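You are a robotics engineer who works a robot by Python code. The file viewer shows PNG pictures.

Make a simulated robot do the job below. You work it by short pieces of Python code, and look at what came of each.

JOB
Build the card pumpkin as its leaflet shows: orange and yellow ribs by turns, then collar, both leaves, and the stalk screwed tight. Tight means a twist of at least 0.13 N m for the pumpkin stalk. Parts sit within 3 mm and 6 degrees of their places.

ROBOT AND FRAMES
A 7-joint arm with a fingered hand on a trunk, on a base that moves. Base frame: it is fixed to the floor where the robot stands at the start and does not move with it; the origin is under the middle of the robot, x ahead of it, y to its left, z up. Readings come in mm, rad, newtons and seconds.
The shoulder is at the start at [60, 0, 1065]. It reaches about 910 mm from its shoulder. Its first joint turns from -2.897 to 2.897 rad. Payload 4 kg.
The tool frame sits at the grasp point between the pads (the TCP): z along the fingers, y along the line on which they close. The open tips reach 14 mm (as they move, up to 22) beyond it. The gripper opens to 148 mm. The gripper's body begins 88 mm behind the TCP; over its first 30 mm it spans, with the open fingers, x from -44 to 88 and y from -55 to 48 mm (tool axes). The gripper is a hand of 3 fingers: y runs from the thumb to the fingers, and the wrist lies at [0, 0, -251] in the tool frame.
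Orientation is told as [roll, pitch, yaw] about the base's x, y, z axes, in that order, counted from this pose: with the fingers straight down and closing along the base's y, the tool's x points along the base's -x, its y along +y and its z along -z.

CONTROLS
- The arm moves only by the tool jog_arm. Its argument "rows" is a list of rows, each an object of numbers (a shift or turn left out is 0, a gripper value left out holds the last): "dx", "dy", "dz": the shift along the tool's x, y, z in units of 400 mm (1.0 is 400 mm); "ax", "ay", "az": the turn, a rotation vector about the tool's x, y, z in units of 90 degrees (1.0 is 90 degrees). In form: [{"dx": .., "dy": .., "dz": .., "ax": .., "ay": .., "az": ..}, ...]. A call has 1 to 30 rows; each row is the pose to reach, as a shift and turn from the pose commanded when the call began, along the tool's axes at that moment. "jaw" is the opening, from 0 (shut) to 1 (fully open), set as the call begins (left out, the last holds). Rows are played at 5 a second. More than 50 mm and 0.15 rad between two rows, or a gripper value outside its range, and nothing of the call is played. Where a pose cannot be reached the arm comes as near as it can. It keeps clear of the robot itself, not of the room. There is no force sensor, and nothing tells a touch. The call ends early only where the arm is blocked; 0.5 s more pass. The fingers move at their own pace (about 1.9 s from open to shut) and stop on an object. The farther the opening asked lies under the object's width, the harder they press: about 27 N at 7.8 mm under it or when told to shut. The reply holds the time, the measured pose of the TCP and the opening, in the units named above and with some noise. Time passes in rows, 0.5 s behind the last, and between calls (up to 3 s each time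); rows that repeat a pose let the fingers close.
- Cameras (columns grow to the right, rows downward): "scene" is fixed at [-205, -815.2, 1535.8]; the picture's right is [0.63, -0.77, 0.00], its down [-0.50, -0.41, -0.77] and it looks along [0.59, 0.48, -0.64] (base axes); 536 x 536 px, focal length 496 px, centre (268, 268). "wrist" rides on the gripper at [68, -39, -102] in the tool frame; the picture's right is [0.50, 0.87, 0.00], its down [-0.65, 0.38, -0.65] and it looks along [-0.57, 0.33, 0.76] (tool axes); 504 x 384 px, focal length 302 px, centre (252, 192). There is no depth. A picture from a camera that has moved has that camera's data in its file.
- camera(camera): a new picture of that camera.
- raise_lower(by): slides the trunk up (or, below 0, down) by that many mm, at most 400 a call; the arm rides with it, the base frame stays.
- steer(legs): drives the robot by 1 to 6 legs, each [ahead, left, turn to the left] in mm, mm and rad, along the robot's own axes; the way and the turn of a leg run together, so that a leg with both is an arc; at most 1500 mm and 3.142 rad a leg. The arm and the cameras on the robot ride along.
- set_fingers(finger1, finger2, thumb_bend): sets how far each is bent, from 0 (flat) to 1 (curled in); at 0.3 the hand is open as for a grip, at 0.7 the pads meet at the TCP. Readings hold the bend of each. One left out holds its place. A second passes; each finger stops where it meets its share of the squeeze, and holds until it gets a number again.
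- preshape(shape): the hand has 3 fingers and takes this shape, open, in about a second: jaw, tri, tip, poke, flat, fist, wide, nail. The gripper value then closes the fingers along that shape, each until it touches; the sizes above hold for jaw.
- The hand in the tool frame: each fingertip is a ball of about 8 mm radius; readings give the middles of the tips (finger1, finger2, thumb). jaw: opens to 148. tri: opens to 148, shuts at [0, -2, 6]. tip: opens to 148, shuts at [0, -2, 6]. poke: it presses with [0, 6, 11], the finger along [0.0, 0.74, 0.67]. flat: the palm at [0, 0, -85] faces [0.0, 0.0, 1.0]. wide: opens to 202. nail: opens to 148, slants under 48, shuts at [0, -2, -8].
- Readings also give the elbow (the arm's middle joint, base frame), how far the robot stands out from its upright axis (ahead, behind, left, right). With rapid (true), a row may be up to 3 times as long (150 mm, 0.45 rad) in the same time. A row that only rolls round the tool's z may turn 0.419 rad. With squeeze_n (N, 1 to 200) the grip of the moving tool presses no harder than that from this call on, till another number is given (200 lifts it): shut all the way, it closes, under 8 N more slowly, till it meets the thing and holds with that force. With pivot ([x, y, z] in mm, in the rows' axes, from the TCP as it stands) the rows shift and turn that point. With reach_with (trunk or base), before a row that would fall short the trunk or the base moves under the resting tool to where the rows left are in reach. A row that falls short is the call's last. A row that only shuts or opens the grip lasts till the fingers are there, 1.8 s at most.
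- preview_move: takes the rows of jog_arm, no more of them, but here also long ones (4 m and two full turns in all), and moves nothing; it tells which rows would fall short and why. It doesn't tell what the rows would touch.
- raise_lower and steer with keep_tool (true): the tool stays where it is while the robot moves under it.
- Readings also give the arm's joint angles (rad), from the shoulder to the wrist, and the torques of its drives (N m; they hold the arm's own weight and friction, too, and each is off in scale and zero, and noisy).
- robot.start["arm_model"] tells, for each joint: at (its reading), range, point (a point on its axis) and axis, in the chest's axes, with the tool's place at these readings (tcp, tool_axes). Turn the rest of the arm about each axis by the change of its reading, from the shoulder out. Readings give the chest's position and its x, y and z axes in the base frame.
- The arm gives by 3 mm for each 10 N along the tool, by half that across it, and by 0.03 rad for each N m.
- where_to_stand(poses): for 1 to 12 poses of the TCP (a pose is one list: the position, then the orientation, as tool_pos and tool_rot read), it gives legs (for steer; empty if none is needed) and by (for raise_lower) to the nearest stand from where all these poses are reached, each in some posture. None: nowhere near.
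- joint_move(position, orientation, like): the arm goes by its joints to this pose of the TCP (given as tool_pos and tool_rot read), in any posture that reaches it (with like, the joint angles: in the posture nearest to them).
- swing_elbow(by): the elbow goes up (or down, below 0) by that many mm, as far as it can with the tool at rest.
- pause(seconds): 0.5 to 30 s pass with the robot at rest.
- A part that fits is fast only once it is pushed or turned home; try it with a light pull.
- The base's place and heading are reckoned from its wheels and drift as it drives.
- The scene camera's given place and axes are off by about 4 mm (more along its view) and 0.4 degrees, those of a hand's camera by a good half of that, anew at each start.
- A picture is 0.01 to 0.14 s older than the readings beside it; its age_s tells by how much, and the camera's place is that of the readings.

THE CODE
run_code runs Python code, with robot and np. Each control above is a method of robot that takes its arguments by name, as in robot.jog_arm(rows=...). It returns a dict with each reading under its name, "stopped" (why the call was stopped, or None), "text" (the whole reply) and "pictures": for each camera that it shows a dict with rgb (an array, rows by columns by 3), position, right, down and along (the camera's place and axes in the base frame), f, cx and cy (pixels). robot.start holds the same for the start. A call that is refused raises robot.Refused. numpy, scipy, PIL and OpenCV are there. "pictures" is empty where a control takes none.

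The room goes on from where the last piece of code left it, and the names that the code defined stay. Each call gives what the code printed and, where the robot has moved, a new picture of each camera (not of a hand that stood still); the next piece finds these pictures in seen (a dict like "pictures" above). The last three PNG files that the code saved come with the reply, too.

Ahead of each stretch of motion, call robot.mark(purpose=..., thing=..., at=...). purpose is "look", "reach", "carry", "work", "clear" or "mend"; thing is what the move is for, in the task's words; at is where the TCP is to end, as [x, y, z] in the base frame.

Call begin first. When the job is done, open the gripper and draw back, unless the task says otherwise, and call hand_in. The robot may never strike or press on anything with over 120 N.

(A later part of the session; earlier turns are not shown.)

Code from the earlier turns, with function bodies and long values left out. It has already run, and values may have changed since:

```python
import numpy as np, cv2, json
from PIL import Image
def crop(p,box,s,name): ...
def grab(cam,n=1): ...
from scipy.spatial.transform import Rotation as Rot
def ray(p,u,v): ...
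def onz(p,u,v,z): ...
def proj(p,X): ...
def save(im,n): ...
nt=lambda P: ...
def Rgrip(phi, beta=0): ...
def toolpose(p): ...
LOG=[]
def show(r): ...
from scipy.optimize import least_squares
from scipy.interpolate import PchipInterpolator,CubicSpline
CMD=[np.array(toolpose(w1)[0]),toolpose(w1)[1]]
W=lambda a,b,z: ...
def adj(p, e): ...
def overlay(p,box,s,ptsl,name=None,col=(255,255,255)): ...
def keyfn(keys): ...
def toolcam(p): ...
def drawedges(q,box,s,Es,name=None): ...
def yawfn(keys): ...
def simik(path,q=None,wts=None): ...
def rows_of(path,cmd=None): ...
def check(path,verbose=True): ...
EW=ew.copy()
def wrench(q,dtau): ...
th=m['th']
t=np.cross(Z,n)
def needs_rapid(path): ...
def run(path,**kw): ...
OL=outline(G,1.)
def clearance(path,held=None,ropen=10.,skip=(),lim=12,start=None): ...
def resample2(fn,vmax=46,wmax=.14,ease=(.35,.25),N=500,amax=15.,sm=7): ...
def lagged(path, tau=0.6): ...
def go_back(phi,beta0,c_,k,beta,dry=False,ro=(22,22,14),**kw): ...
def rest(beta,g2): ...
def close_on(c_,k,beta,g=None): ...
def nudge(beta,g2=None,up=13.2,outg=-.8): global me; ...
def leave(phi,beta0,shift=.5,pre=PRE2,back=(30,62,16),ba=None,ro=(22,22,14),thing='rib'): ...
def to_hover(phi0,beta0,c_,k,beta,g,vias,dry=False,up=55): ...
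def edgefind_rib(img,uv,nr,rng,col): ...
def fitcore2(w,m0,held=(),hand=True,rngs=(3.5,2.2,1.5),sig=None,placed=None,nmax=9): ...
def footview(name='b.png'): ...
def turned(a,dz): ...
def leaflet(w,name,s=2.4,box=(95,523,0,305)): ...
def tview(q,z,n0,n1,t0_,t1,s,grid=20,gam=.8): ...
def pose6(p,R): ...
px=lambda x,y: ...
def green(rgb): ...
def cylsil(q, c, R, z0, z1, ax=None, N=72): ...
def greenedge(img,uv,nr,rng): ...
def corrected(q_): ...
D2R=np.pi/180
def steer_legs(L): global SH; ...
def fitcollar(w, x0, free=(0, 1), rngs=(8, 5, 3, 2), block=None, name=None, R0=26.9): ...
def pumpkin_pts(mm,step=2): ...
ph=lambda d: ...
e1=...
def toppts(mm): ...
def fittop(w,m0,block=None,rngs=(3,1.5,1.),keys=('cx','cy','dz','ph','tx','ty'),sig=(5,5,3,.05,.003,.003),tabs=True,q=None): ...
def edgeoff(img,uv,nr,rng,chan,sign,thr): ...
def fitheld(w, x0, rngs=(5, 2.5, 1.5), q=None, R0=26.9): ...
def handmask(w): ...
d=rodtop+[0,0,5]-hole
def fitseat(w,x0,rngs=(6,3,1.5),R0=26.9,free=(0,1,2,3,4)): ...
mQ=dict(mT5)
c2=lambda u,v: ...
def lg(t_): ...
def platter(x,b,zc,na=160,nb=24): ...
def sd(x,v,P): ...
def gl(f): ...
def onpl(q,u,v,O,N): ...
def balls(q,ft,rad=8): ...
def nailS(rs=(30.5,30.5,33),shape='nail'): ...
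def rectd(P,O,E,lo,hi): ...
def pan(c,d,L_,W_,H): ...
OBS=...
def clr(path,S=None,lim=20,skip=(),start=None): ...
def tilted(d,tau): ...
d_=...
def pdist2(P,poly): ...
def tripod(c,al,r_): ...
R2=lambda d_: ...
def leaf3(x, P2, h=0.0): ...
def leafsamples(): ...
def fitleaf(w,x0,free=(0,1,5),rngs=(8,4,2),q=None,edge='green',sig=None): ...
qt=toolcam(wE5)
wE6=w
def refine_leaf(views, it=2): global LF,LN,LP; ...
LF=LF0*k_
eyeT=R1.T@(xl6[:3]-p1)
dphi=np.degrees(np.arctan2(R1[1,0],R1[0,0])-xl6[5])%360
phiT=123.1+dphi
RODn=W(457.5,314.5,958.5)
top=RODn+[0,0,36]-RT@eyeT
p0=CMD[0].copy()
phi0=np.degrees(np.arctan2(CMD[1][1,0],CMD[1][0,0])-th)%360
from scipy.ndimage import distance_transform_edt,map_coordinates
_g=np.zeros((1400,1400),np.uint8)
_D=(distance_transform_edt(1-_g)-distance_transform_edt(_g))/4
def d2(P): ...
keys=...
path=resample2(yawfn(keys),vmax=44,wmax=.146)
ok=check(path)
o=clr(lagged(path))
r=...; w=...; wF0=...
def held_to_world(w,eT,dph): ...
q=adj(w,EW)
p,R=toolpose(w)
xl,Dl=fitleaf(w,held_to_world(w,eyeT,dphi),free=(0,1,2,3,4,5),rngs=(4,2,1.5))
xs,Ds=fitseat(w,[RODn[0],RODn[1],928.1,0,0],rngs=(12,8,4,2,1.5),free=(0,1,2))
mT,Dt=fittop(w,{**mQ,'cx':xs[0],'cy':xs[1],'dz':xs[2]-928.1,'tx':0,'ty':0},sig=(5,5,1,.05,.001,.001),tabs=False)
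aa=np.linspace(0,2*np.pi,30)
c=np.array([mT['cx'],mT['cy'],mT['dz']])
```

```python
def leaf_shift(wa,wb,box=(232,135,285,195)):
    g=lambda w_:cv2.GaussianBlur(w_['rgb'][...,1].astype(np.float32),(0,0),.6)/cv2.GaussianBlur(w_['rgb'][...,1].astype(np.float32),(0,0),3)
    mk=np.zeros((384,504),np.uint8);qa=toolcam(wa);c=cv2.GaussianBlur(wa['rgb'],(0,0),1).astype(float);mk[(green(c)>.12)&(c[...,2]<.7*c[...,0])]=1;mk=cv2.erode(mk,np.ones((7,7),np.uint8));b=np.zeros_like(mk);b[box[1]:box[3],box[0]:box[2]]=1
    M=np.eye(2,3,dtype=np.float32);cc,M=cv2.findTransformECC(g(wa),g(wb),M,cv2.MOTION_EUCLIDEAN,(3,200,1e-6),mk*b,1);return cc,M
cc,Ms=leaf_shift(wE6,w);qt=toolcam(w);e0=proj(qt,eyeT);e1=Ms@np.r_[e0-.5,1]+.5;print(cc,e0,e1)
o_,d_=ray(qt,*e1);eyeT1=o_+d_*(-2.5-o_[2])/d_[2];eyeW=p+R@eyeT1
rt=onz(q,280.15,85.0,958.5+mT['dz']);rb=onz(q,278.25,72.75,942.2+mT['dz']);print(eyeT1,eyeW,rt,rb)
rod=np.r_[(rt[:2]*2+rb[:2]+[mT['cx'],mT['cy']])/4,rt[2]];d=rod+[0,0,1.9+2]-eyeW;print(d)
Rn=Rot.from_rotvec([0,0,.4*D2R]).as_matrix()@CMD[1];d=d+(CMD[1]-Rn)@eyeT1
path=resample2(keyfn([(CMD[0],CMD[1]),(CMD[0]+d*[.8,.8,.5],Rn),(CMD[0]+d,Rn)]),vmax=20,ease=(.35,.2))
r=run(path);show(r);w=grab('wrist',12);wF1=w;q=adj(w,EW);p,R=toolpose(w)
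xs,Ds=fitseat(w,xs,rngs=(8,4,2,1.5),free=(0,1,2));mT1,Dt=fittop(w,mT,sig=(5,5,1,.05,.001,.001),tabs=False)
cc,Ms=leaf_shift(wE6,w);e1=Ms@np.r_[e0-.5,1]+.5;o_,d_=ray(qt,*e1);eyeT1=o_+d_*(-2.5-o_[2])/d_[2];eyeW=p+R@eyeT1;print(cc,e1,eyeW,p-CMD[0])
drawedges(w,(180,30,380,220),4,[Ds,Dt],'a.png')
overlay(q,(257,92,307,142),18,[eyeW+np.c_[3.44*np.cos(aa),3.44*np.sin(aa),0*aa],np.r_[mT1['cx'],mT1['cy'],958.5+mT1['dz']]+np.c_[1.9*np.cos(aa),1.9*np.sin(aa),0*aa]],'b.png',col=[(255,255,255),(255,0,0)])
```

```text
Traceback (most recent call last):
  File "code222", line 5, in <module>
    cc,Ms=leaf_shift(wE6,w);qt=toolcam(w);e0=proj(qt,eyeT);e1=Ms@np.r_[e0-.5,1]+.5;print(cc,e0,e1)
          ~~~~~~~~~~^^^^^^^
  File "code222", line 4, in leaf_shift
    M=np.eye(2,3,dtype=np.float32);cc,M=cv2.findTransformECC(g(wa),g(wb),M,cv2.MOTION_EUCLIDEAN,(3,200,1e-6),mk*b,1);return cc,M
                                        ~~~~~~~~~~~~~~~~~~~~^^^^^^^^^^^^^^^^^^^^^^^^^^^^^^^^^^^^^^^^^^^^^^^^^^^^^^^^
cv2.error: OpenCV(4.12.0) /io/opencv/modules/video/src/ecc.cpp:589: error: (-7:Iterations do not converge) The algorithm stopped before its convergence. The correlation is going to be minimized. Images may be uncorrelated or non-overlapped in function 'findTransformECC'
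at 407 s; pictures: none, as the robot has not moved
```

```python
def veins(w_):
    g=w_['rgb'][...,1].astype(np.float32);a=cv2.GaussianBlur(g,(0,0),.7);b=cv2.morphologyEx(a,cv2.MORPH_CLOSE,cv2.getStructuringElement(cv2.MORPH_ELLIPSE,(7,7)));return (b-a)/np.maximum(b,10)
def leaf_shift(wa,wb,box=(215,135,290,205)):
    mk=None
    for w_ in (wa,wb):
        c=cv2.GaussianBlur(w_['rgb'],(0,0),1).astype(float);k=((green(c)>.1)&(c[...,2]<.75*c[...,0])).astype(np.uint8);k=cv2.erode(k,np.ones((7,7),np.uint8));mk=k if mk is None else mk&k
    vv,uu=np.nonzero(mk);ok=(uu>box[0])&(uu<box[2])&(vv>box[1])&(vv<box[3]);P=np.c_[uu,vv][ok].astype(float);c0=P.mean(0);A=veins(wa)[vv[ok],uu[ok]];B=veins(wb)
    T_=lambda v,P:(P-c0)@np.array([[np.cos(v[2]),np.sin(v[2])],[-np.sin(v[2]),np.cos(v[2])]])*(1+v[3])+c0+v[:2]
    f=lambda v:np.r_[map_coordinates(B,T_(v,P).T[::-1],order=3)*v[4]-A,v[3]*.2]
    s=min([least_squares(f,[a,b,0,0,1],x_scale=[1,1,.03,.03,1]) for a,b in ((0,0),(1.5,1.5),(-1.5,1.5),(1.5,-1.5),(-1.5,-1.5))],key=lambda s:s.cost)
    print('shift',s.x.round(3),len(P),round(1-2*s.cost/(A**2).sum(),2));return lambda e:T_(s.x,np.array(e)-.5)+.5
Ms=leaf_shift(wE6,w);qt=toolcam(w);e0=proj(qt,eyeT);e1=Ms(e0);print(e0,e1)
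o_,d_=ray(qt,*e1);eyeT1=o_+d_*(-2.5-o_[2])/d_[2];eyeW=p+R@eyeT1
rt=onz(q,280.15,85.0,958.5+mT['dz']);rb=onz(q,278.25,72.75,942.2+mT['dz']);print(eyeT1,eyeW,rt,rb)
aa=np.linspace(0,2*np.pi,30);overlay(q,(257,97,307,147),18,[eyeW+np.c_[3.44*np.cos(aa),3.44*np.sin(aa),0*aa],eyeW+np.c_[10.1*np.cos(aa),10.1*np.sin(aa),0*aa]],'b.png')
```

```text
shift [-0.24  0.4   0.01 -0.01  0.99] 3092 0.96
[281.73 121.69] [281.59 122.5 ]
[27.68 -2.82 -2.5 ] [536.2  143.7  994.26] [535.02 142.34 959.11] [534.81 142.4  942.81]
at 407 s; pictures: b.png
```

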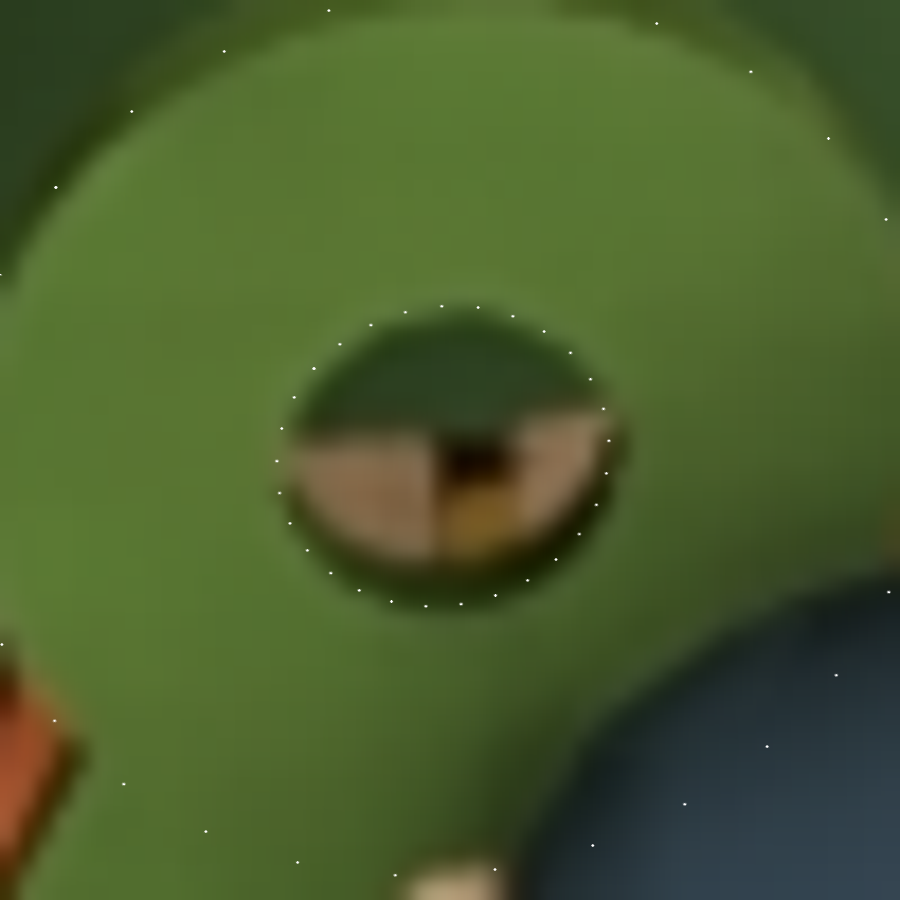

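```python
e0=np.array([282.25,122.6]);wRef=w
def eye_now(w,wRef,e0,zt=-2.5):
    e1=leaf_shift(wRef,w)(e0) if w is not wRef else e0;o_,d_=ray(toolcam(w),*e1);eT=o_+d_*(zt-o_[2])/d_[2];p,R=toolpose(w);return eT,p+R@eT
eyeT1,eyeW=eye_now(w,wRef,e0)
rod=np.r_[(rt[:2]*2+rb[:2]+[mT['cx'],mT['cy']])/4,rt[2]];d=rod+[0,0,1.9+2]-eyeW;print(d)
Rn=Rot.from_rotvec([0,0,.4*D2R]).as_matrix()@CMD[1];d=d+(CMD[1]-Rn)@eyeT1
path=resample2(keyfn([(CMD[0],CMD[1]),(CMD[0]+d*[.8,.8,.5],Rn),(CMD[0]+d,Rn)]),vmax=20,ease=(.35,.2))
r=run(path);show(r);w=grab('wrist',12);wF1=w;q=adj(w,EW);p,R=toolpose(w)
xs,Ds=fitseat(w,xs,rngs=(8,4,2,1.5),free=(0,1,2));mT1,Dt=fittop(w,mT,sig=(5,5,1,.05,.001,.001),tabs=False)
eyeT1,eyeW=eye_now(w,wRef,e0);print(eyeT1,eyeW,p-CMD[0])
drawedges(w,(180,30,380,220),4,[Ds,Dt],'a.png')
overlay(q,(257,92,307,142),18,[eyeW+np.c_[3.44*np.cos(aa),3.44*np.sin(aa),0*aa],np.r_[mT1['cx'],mT1['cy'],958.5+mT1['dz']]+np.c_[1.9*np.cos(aa),1.9*np.sin(aa),0*aa]],'b.png',col=[(255,255,255),(255,0,0)])
```

```text
[ -0.91  -1.23 -31.25]
t 408.4 stopped None pos [530.7, 169.8, 960.3] rot [0.003, 0.002, 1.692] w 34.5 q [-0.419, 0.775, 0.618, 1.511, -0.496, 1.021, -2.431] chest [9.8, -53.9, 1135.0]
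collar [535.55 142.34 929.06   0.     0.  ] 58 0.12
top {'cx': np.float64(536.1828), 'cy': np.float64(142.8575), 'dz': np.float64(-0.2382), 'ph': np.float64(3.5588), 'tx': np.float64(-0.0012), 'ty': np.float64(-0.0006)} n 70 med 0.25 sd [0.2  0.19 0.41 0.   0.   0.  ]
shift [-0.   -0.01  0.    0.    0.99] 3075 0.99
[27.78 -2.58 -2.5 ] [535.24 142.43 963.49] [-0.    0.85  0.27]
at 408 s; pictures: scene, wrist, a.png, b.png
```

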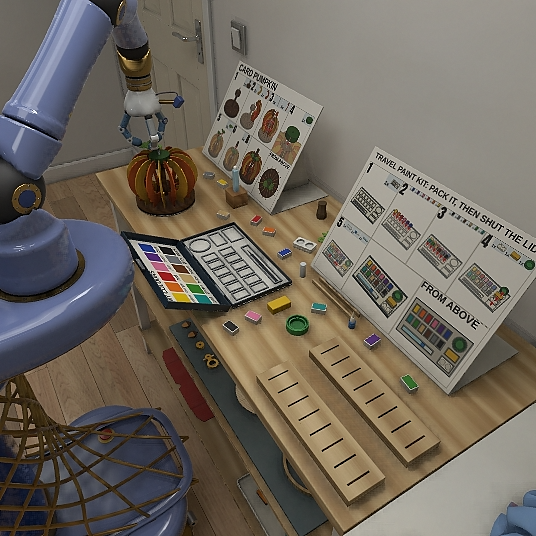

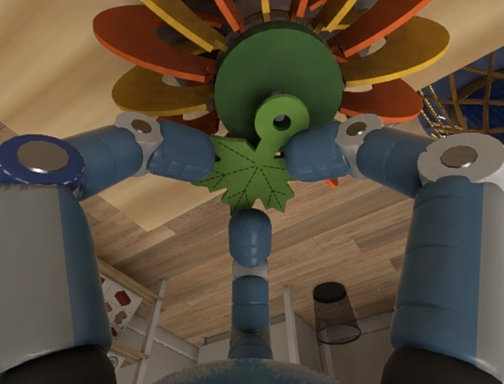

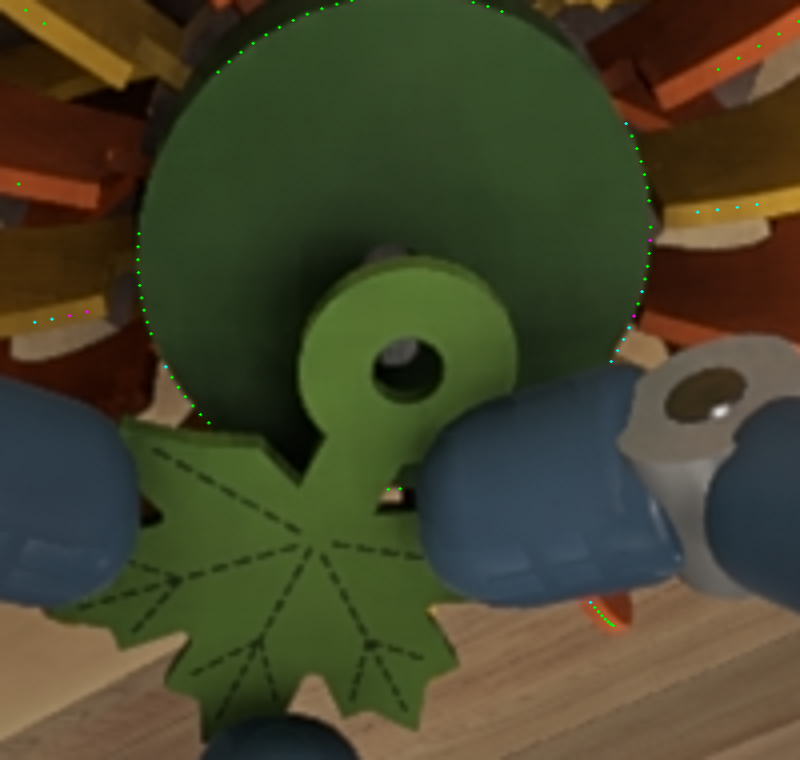

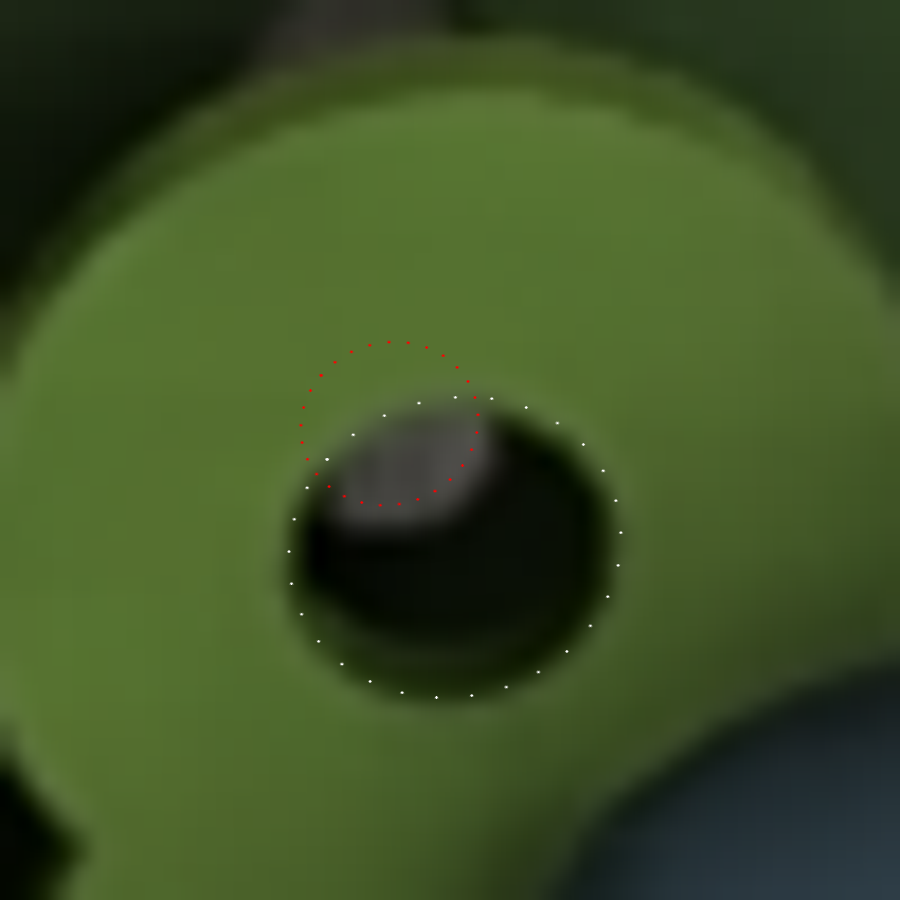

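```python
rt=onz(q,279.1,116.7,958.8);print(rt,rt-eyeW)
dxy=np.r_[(rt-eyeW)[:2]*.8,0];tq0=np.array(LOG[-1]['joint torques']);p0=CMD[0].copy()
path=[(p0+dxy+[0,0,z],CMD[1]) for z in (-1,-3.2,-5.5,-8)]
r=run(path);show(r);w=grab('wrist',12);wF2=w;q=adj(w,EW);p,R=toolpose(w)
eyeT2,eyeW=eye_now(w,wRef,e0);print(eyeT2,eyeW,p-CMD[0],wrench(r['joint angles'],np.array(r['joint torques'])-tq0))
crop(w,(180,30,380,220),5,'a.png')
```

```text
[535.94 142.93 958.8 ] [ 0.7   0.49 -4.69]
t 409.5 stopped None pos [528.8, 170.9, 952.0] rot [0.003, 0.002, 1.689] w 34.1 q [-0.424, 0.787, 0.613, 1.515, -0.504, 1.004, -2.424] chest [9.8, -53.9, 1135.0]
shift [-0.3   0.27  0.01 -0.01  0.98] 3039 0.96
[27.39 -2.44 -2.5 ] [534.56 143.88 955.35] [-1.05  1.54  0.18] [ 0.83 -0.02 -0.74]
at 410 s; pictures: scene, wrist, a.png
```

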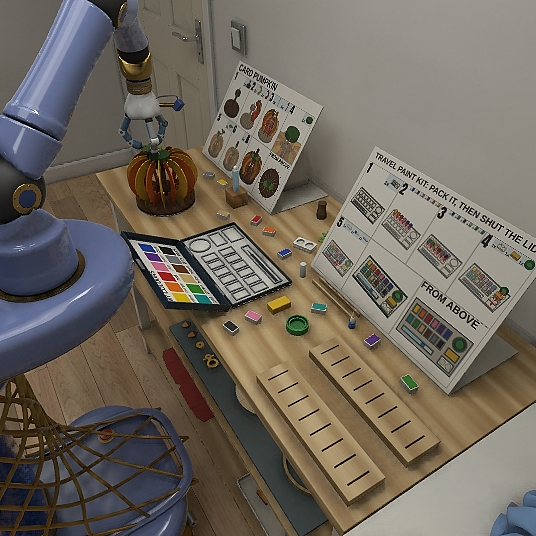

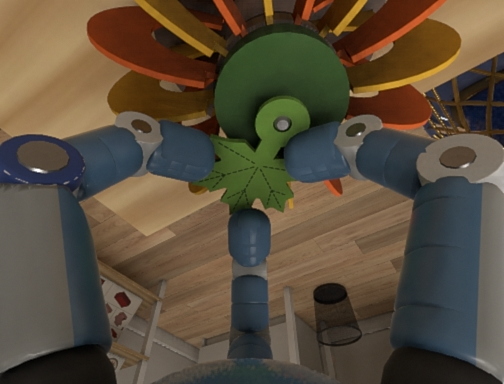

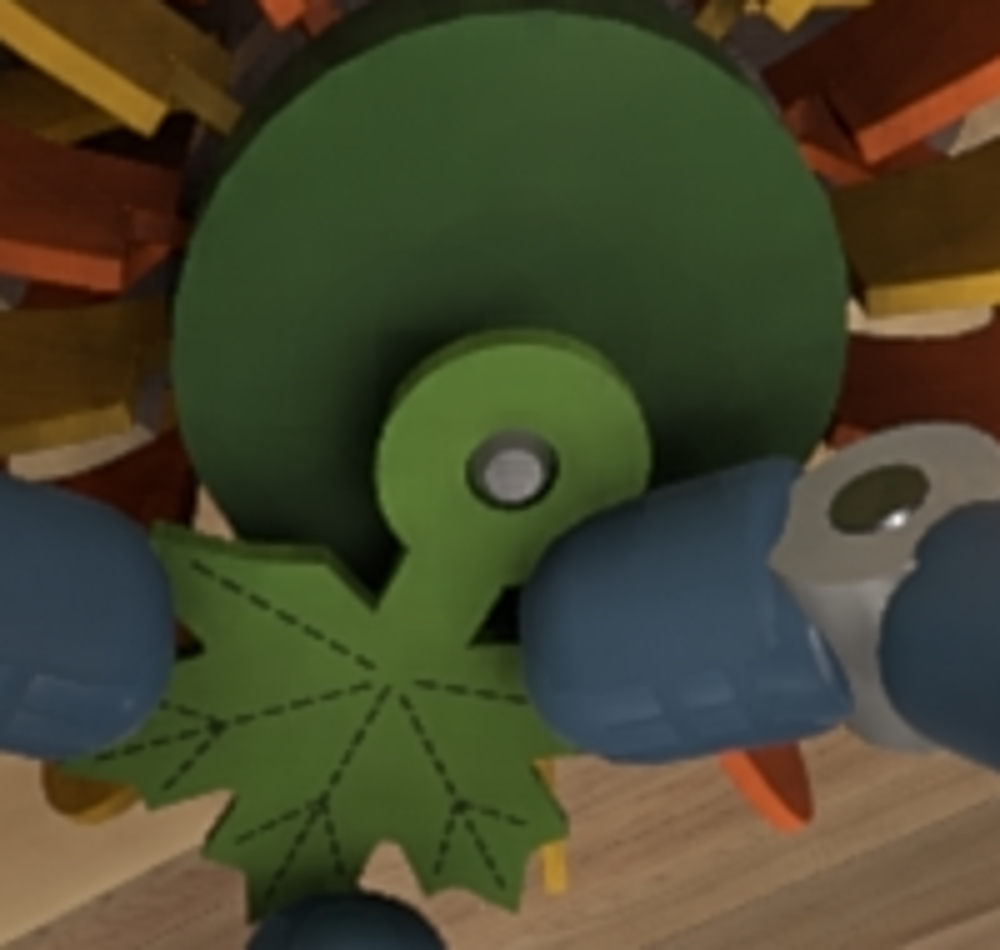

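```python
out=[]
for nm,ww in (('F0',wF0),('F1',wF1),('F2',wF2)):
    p,R=toolpose(ww);xs_,_=fitseat(ww,xs,rngs=(8,4,2,1.5),free=(0,1,2));print(nm,'collar top centre in tool',(R.T@(xs_[:3]+[0,0,14]-p)).round(2))
    out.append(np.array(Image.fromarray(ww['rgb']).crop((252,85,312,150)).resize((540,585),Image.BICUBIC)))
save(np.hstack(out),'a.png')
qt=toolcam(w);print([proj(qt,eyeT2+[0,0,-h]).round(1) for h in (0,1,2,3,4)])
```

```text
collar [534.52 141.85 929.6    0.     0.  ] 82 0.11
F0 collar top centre in tool [29.48 -0.87 48.16]
collar [535.55 142.34 929.06   0.     0.  ] 58 0.13
F1 collar top centre in tool [27.85 -2.94 17.92]
collar [534.85 142.45 929.08   0.     0.  ] 50 0.12
F2 collar top centre in tool [28.83 -2.59  9.77]
[array([282. , 123.6]), array([282.2, 124.9]), array([282.4, 126.2]), array([282.6, 127.5]), array([282.8, 128.9])]
at 410 s; pictures: a.png
```

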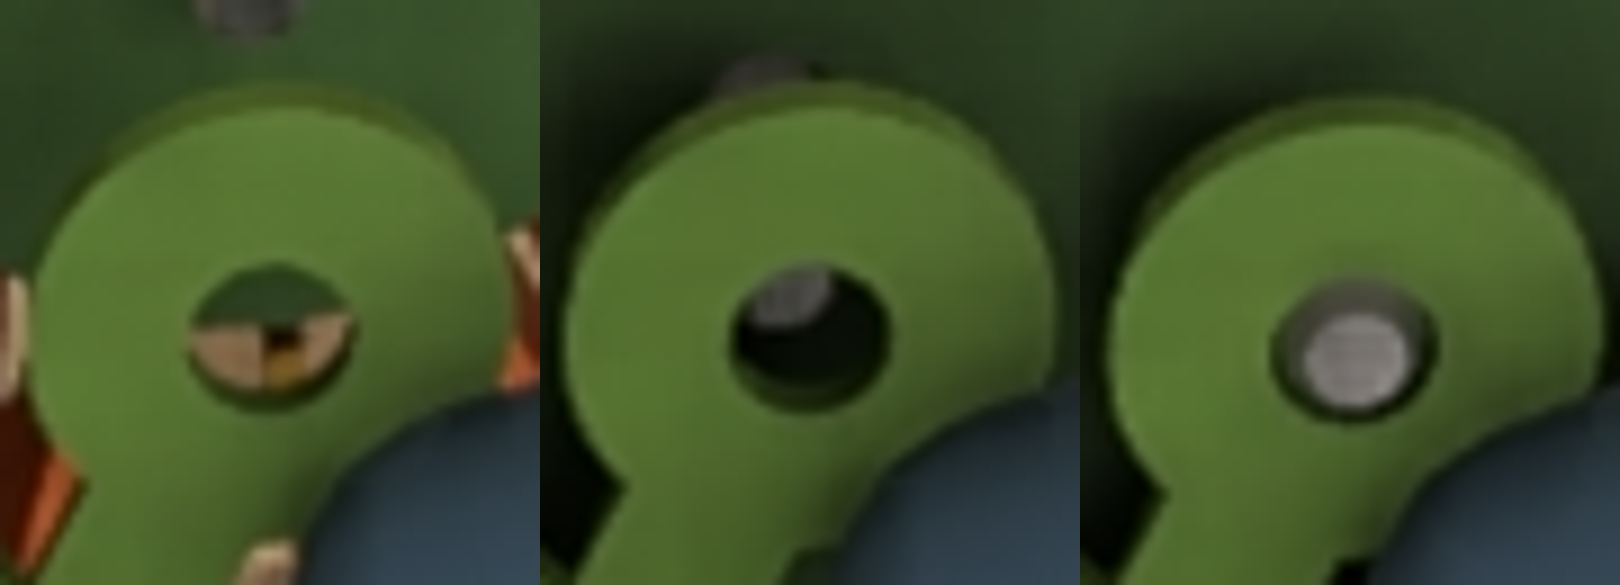

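```python
p0=CMD[0].copy();dxy=CMD[1]@np.array([.7,-.55,0])
path=[(p0+dxy+[0,0,z],CMD[1]) for z in (-.5,-2.5,-4.5)]
r=run(path);show(r);w=grab('wrist',12);wF3=w;q=adj(w,EW);p,R=toolpose(w)
eyeT2,eyeW=eye_now(w,wRef,e0);print(eyeT2,eyeW,p-CMD[0],wrench(r['joint angles'],np.array(r['joint torques'])-tq0))
xs_,_=fitseat(w,xs,rngs=(8,4,2,1.5),free=(0,1,2));print('collar top centre in tool',(R.T@(xs_[:3]+[0,0,14]-p)).round(2))
crop(w,(180,30,380,220),5,'a.png')
```

```text
t 410.4 stopped None pos [531.0, 171.0, 946.8] rot [0.003, 0.002, 1.689] w 34.0 q [-0.426, 0.796, 0.609, 1.513, -0.508, 0.998, -2.424] chest [9.8, -53.9, 1135.0]
shift [-0.42  0.33  0.01 -0.01  0.99] 2997 0.95
[27.21 -2.38 -2.5 ] [536.12 143.86 950.76] [-0.06  1.98  0.12] [ 0.04 -0.16  0.07]
collar [535.56 142.66 928.99   0.     0.  ] 48 0.14
collar top centre in tool [28.33 -1.73  5.28]
at 410 s; pictures: scene, wrist, a.png
```

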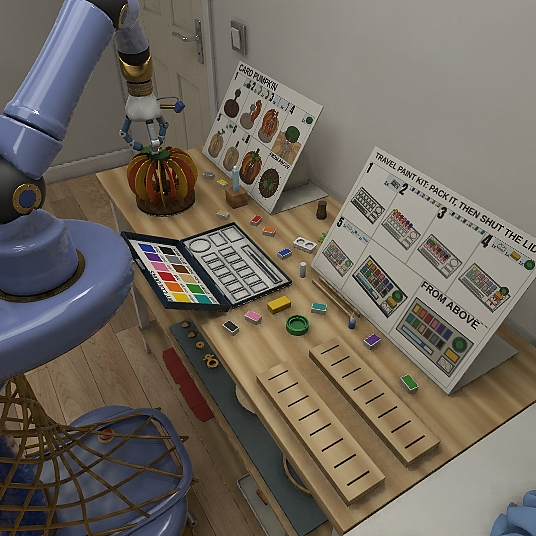

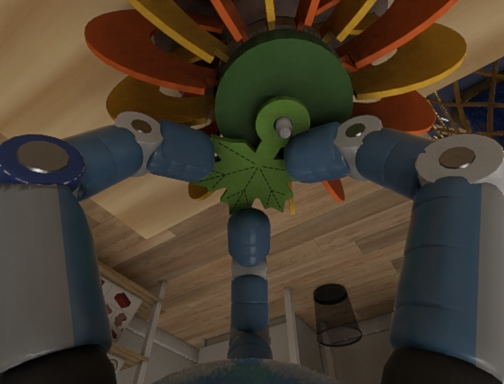

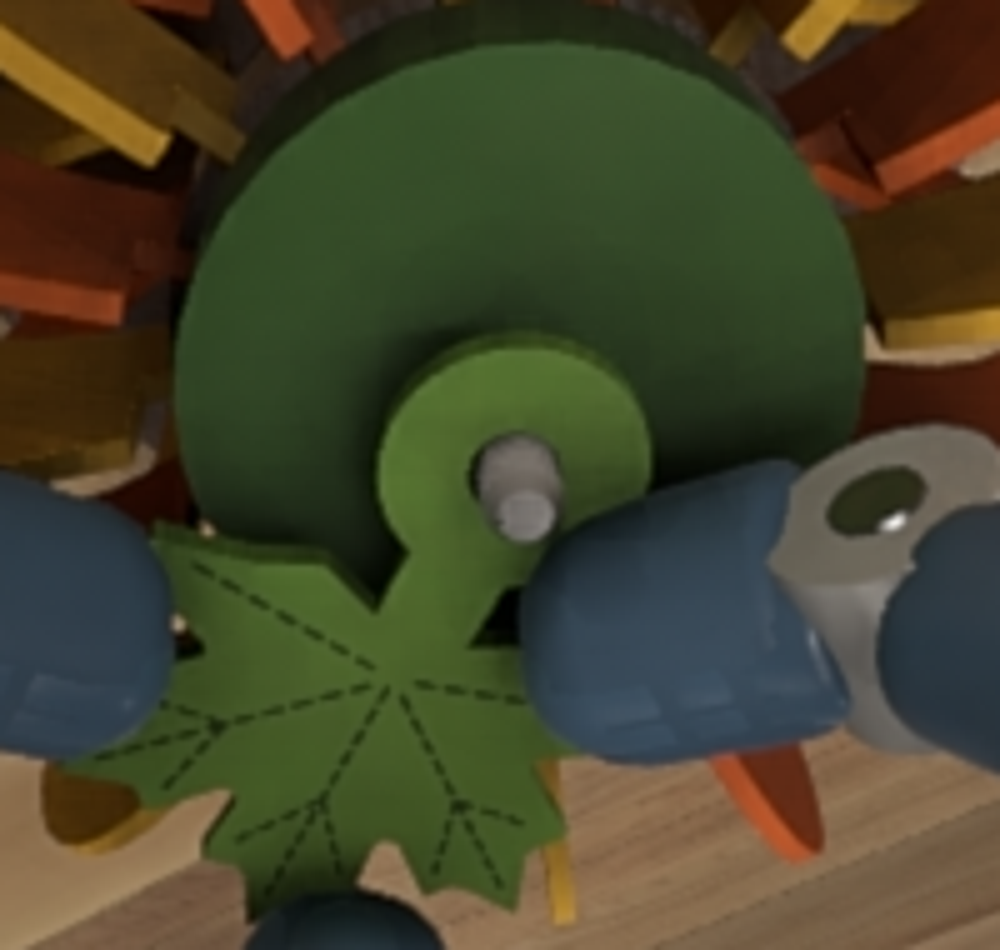

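```python
p0=CMD[0].copy();dxy=CMD[1]@np.array([.3,0,0])
r=run([(p0+dxy+[0,0,z],CMD[1]) for z in (-2.5,-4.6)]);print(wrench(r['joint angles'],np.array(r['joint torques'])-tq0))
robot.mark(purpose='clear',thing='first leaf',at=[float(x) for x in CMD[0]+[0,0,40]])
r=robot.jog_arm(rows=[{}],jaw=43/148,squeeze_n=8);show(r);print(r['fingertips'],wrench(r['joint angles'],np.array(r['joint torques'])-tq0))
w=grab('wrist',12);wF4=w;p,R=toolpose(w)
xs_,_=fitseat(w,xs,rngs=(8,4,2,1.5),free=(0,1,2));print('collar top centre in tool',(R.T@(xs_[:3]+[0,0,14]-p)).round(2))
crop(w,(170,30,370,220),5,'a.png')
```

```text
[ 0.   -0.02 -0.12]
t 412.3 stopped None pos [530.3, 171.4, 943.4] rot [0.003, 0.002, 1.689] w 40.4 q [-0.428, 0.801, 0.606, 1.52, -0.511, 0.988, -2.421] chest [9.8, -53.9, 1135.0]
[[25.7, 13.9, -7.8], [-25.8, 15.7, -7.6], [-0.6, -29.9, -7.6]] [ 0.29  0.08 -0.2 ]
collar [538.28 142.46 934.55   0.     0.  ] 41 0.63
collar top centre in tool [28.46 -4.15 -4.93]
at 412 s; pictures: scene, wrist, a.png
```

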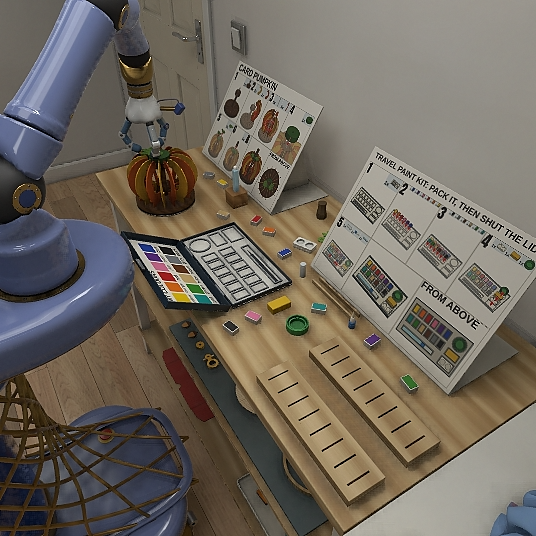

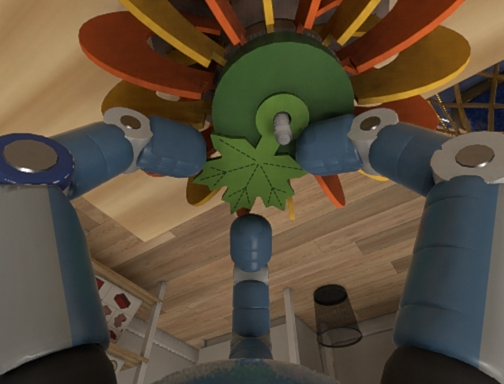

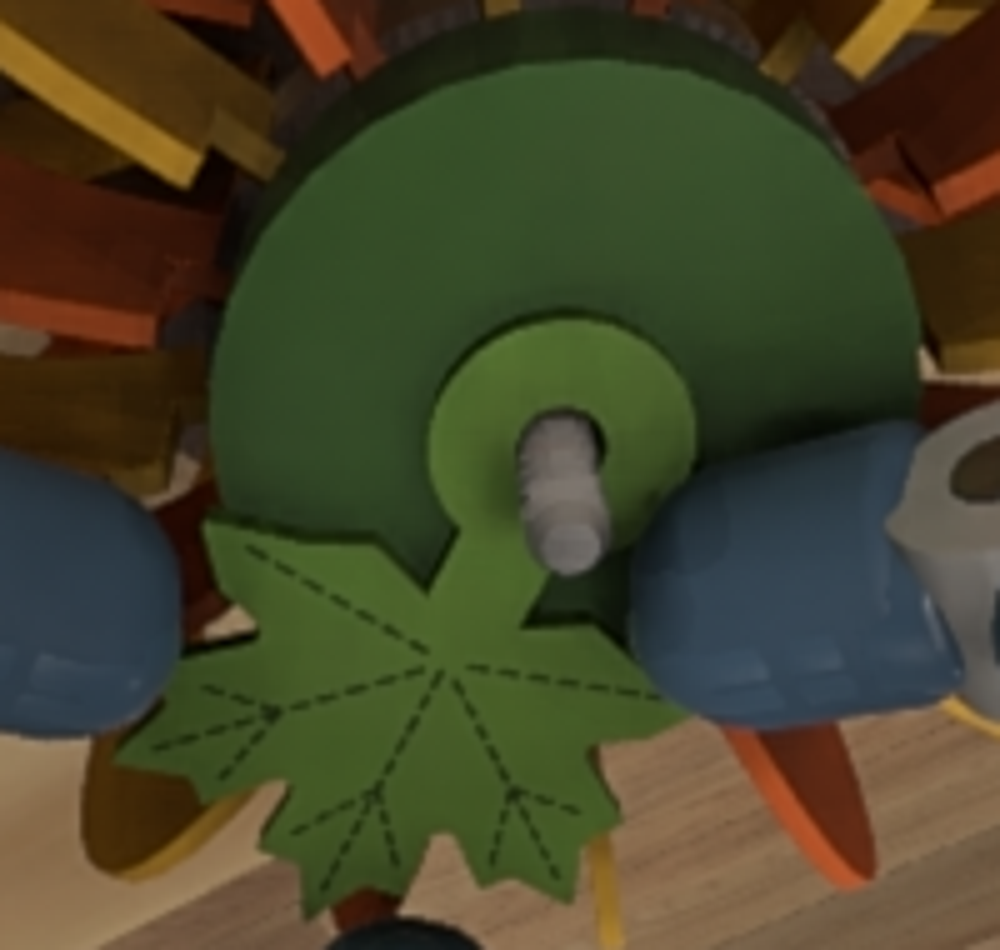

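```python
mT4,Dt=fittop(w,mT1,sig=(5,5,1,.05,.001,.001),tabs=False)
xl,Dl=fitleaf(w,np.r_[mT4['cx'],mT4['cy'],944.2+mT4['dz'],0,0,th+123*D2R],free=(0,1,5),rngs=(5,3,2));print('orange rib at',np.degrees(mT4['ph']-th),'leaf rel',(np.degrees(xl[5]-mT4['ph'])+223.4-268.4)%360)
print(nt(np.array(LOG[-1]['chest position'])))
OBS['brown']=pan((807,-54),78,28,21,12)
e2=np.array([714.7,-59.0]);dl2=-2.;cw=e2+R2(dl2)@[29.5,0];phi2=150-18+dl2
for b in (0,.5,1):
    R_=Rot.from_rotvec(-t*b*D2R).as_matrix()@Rgrip(ph(phi2));pg=W(*cw,799);print(b,nt(pg-251*R_[:,2]),clr([(pg,R_)],S=nailS((29.5,)*3),start=(pg+[0,0,40],R_)))
    pth=[(CMD[0]+[0,0,50],CMD[1]),(W(600,100,1000),Rgrip(ph(210))),(pg+W(-20,10,80),R_),(pg,R_)];print(robot.preview_move(rows=rows_of(pth))['text'].split('\n')[0][:200])
```

```text
top {'cx': np.float64(537.1339), 'cy': np.float64(143.1948), 'dz': np.float64(-0.5407), 'ph': np.float64(3.5589), 'tx': np.float64(-0.0024), 'ty': np.float64(-0.0011)} n 94 med 0.2 sd [0.19 0.18 0.31 0.   0.   0.  ]
leaf [457.28 315.09 943.66] tilt [0. 0.] d 123.3 89 0.66
orange rib at 223.5318784519139 leaf rel 214.81133163947203
[  27.33  -47.48 1135.  ]
0 [ 744.18  -60.03 1050.  ] {'lfQ': (13.1, 1, 109), 'brown': (2.4, 1, 31), 'palette': (11.7, 1, 56), 'stalk': (16.9, 1, 16)}
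every row is in reach
0.5 [ 741.99  -60.03 1049.99] {'lfQ': (13.7, 1, 109), 'brown': (2.6, 1, 31), 'palette': (11.5, 1, 56), 'stalk': (17.3, 1, 16)}
every row is in reach
1 [ 739.8   -60.03 1049.96] {'lfQ': (14.4, 1, 109), 'brown': (2.8, 1, 31), 'palette': (11.3, 1, 56), 'stalk': (17.7, 1, 16)}
every row is in reach
at 412 s; pictures: scene, wrist
```

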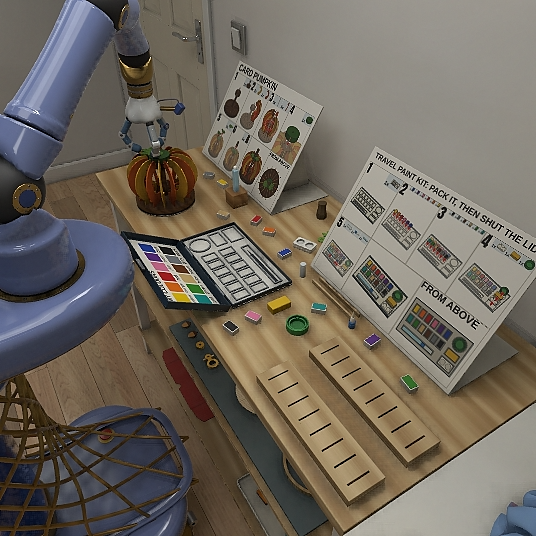

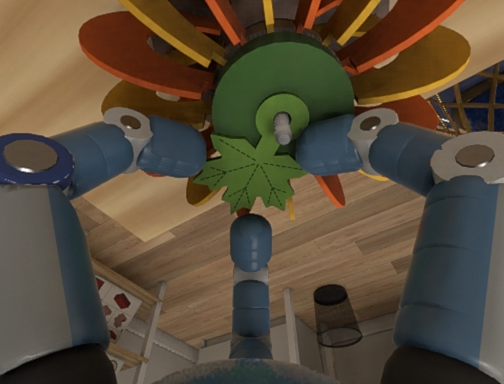

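```python
def tiltfn(keys):
    # keys: (TCP, phi deg, lean of the wrist towards the robot in deg)
    K=np.array([np.r_[k[0],k[1]*D2R,k[2]*D2R] for k in keys])
    d=np.maximum(np.linalg.norm(np.diff(K[:,:3],axis=0),axis=1),200*np.linalg.norm(np.diff(K[:,3:],axis=0),axis=1))**.8;s=np.r_[0,np.cumsum(d)];s/=s[-1];sp=PchipInterpolator(s,K)
    def fn(x):
        k=sp(x);return k[:3],Rot.from_rotvec(-t*k[4]).as_matrix()@Rgrip(th+k[3])
    return fn
def phinow(): return np.degrees(np.arctan2(CMD[1][1,0],CMD[1][0,0])-th)%360
p0=CMD[0].copy();f0=phinow();pH=W(cw[0]-2,cw[1],838)-W(0,1.2,0)
keys=[(p0,f0,0),(p0+[0,0,24],f0,0),(p0+W(22,-40,48),f0-14,0),(W(570,120,975),215,0),(W(680,-12,915),150,.3),(pH+W(-12,8,28),phi2+3,.5),(pH,phi2,.5)]
path=resample2(tiltfn(keys),vmax=55,wmax=.21,ease=(.22,.22));ok=check(path) if not needs_rapid(path) else robot.preview_move(rows=rows_of(path))['text'].startswith('every row')
lp=lagged(path);o=clr(lp,lim=30);print(ok,len(path),o,simik(path)[-1])
rodS=np.array([[mT4['cx'],mT4['cy'],z] for z in (946,952,956)]);S_=nailS((29.5,)*3)
print('rod',min((np.linalg.norm((p_+S_[:,:3]@R_.T)[:,None]-rodS,axis=2)-S_[:,3:]-3).min() for p_,R_ in lp),[round(p_[2]) for p_,_ in lp[:8]])
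if ok and min(v[0] for v in o.values())>8:
    robot.mark(purpose='reach',thing='second leaf',at=[float(x) for x in W(*cw,800)])
    r=run(path);show(r);print(r['fingertips']);w=grab('wrist',12);wG0=w;crop(w,(0,0,504,384),2,'a.png')
```

```text
True 19 {'lfQ': (11.9, 20, 64), 'stalk': (29.4, 21, 8)} [ 0.01  1.37 -0.06  0.56  0.06  1.21 -0.74]
rod 5.663614131853677 [951, 966, 979, 988, 990, 989, 987, 984]
t 416.5 stopped None pos [681.8, -305.3, 837.5] rot [0.004, -0.005, -1.215] w 40.5 q [0.003, 1.375, -0.063, 0.546, 0.065, 1.216, -0.733] chest [9.8, -54.0, 1135.2]
[[25.7, 13.9, -7.8], [-25.8, 15.7, -7.6], [-0.6, -29.9, -7.6]]
at 417 s; pictures: scene, wrist, a.png
```

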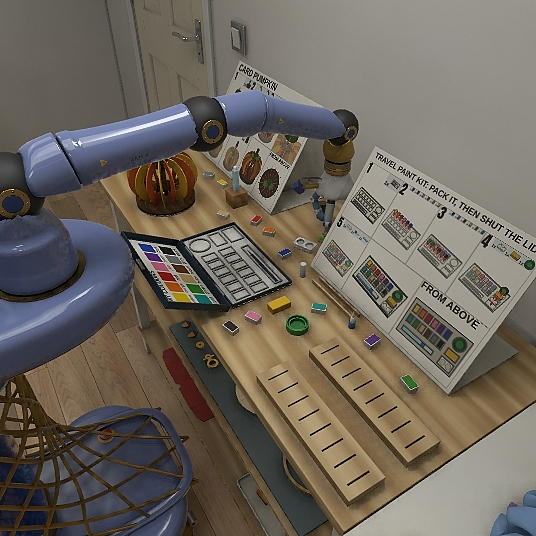

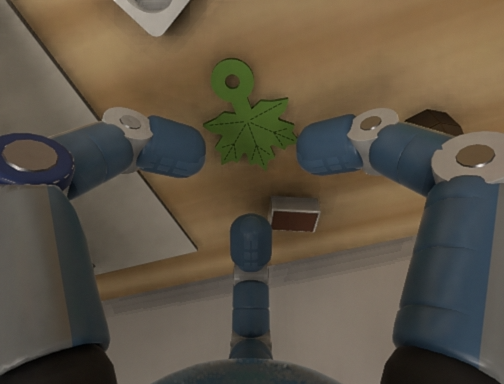

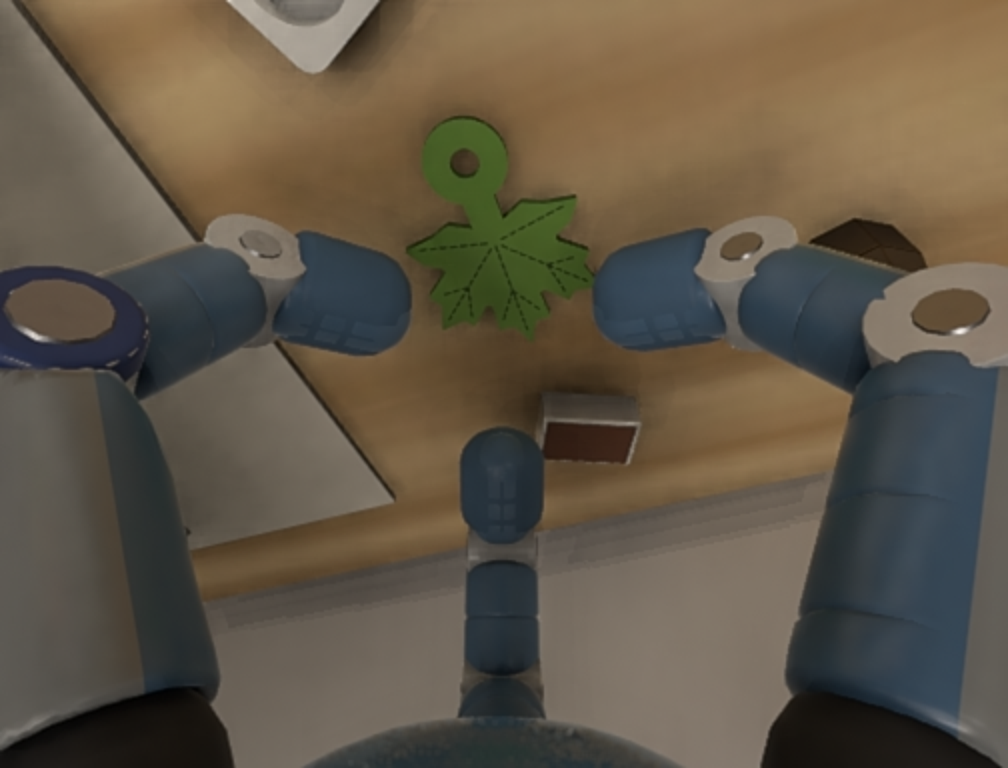

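```python
q=adj(w,EW);p,R=toolpose(w);print(nt(p),p-CMD[0],Rot.from_matrix(R@CMD[1].T).as_rotvec()*1e3)
xl,Dl=fitleaf(w,np.r_[W(714.7,-59,801.9),0,0,th-2*D2R],free=(0,1,2,5));xl0,_=fitleaf(w,np.r_[xl[:2],801.9,0,0,xl[5]],free=(0,1,5))
save(tview(q,812,670,830,-140,30,5,grid=10),'a.png')
sc=grab('scene',8);crop(sc,(120,130,200,200),10,'b.png')
```

```text
[742.71 -59.2  837.45] [ 1.18  1.74 -0.55] [0.6 4.4 0.5]
leaf [715.18 -58.6  801.82] tilt [0. 0.] d -1.5 165 0.28
leaf [715.15 -58.59 801.9 ] tilt [0. 0.] d -1.5 164 0.31
at 417 s; pictures: a.png, b.png
```

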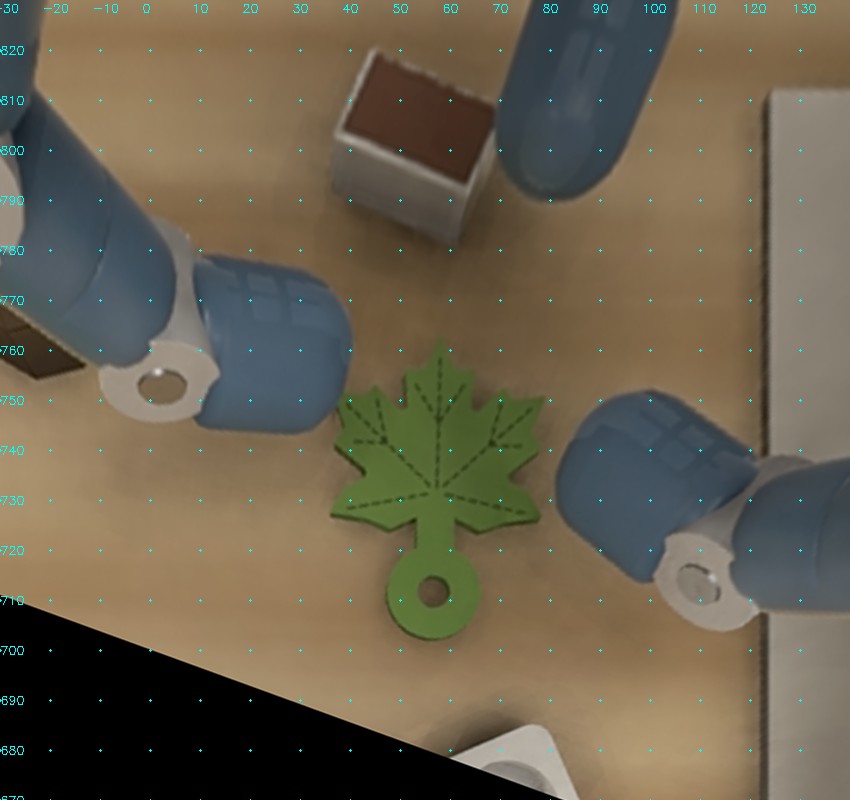

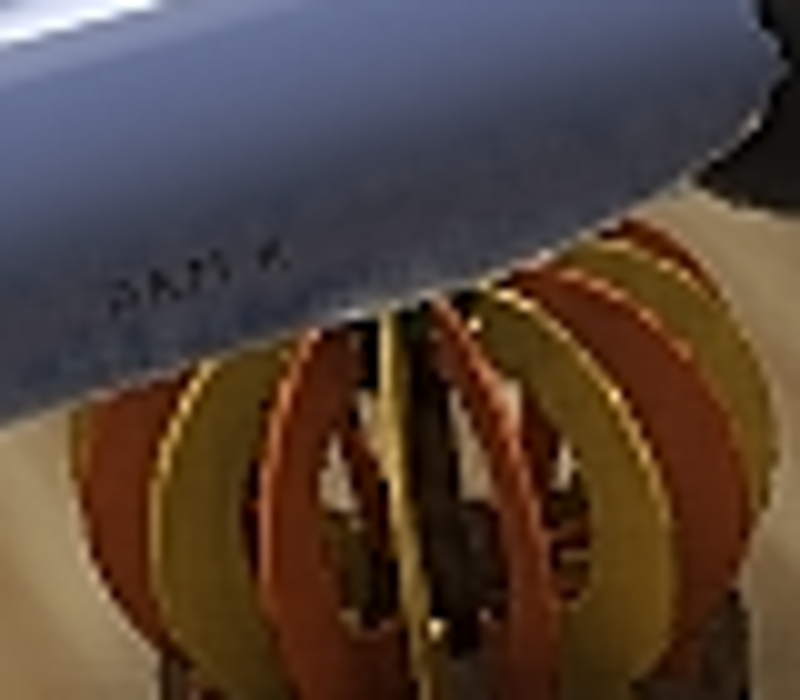

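```python
OBS['brown']=pan((807,-54),68,28,19,12)
cw=leaf3(xl,np.array([[29.3,0.3]]))[0];dl=np.degrees(xl[5]-th);off_=(p-CMD[0])
Rg=Rot.from_rotvec(-t*.4*D2R).as_matrix()@Rgrip(ph(150-20+dl));tg=np.r_[cw[:2],xl[2]-2.1+3.2]-off_
print(nt(tg),clr([(tg+off_-[0,0,4],Rg)],S=nailS((29.5,)*3),start=(tg+off_,Rg)))
p0=CMD[0].copy();path=resample2(keyfn([(p0,CMD[1]),(np.r_[tg[:2]*.85+p0[:2]*.15,820],Rg),(tg,Rg)]),vmax=17)
if check(path+[(tg-[0,0,5],Rg)]):
    r=run(path);show(r);print(r['fingertips'],r['joint torques']);w=grab('wrist',12);wG1=w;p,R=toolpose(w);print(nt(p),p-CMD[0])
    xl,Dl=fitleaf(w,xl,free=(0,1,2,5));ftw=p+np.array(r['fingertips'])@R.T;Ml=Rot.from_rotvec([0,0,xl[5]]).as_matrix();fl=(ftw-xl[:3])@Ml;print(fl.round(1),pdist2(fl[:,:2],LF),((p-xl[:3])@Ml).round(1))
    drawedges(w,(100,40,420,280),3,[Dl],'a.png')
```

```text
[743.95 -61.12 803.47] {'lfQ': (14.4, 1, 109), 'palette': (10.4, 1, 56), 'brown': (4.0, 1, 31), 'stalk': (15.0, 1, 16)}
6 rows: every row is in reach | sim end [ 0.01  1.49 -0.07  0.42  0.07  1.22 -0.71]
t 417.8 stopped None pos [682.7, -305.4, 802.8] rot [0.003, -0.003, -1.238] w 40.5 q [0.005, 1.471, -0.065, 0.456, 0.066, 1.211, -0.707] chest [9.8, -54.0, 1135.2]
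[[25.7, 13.9, -7.8], [-25.8, 15.7, -7.6], [-0.6, -29.9, -7.6]] [-0.02, -21.61, 0.09, -5.48, 0.04, 0.01, -0.01]
[744.19 -58.36 801.94] [ 1.16  2.52 -1.53]
leaf [715.65 -57.   800.68] tilt [0. 0.] d -1.4 157 0.28
[[ 22.6  28.    9. ]
 [ 57.1 -10.3   9. ]
 [  6.  -20.3   8.8]] [7.46 9.77 9.79] [28.6 -0.6  1.3]
at 418 s; pictures: scene, wrist, a.png
```

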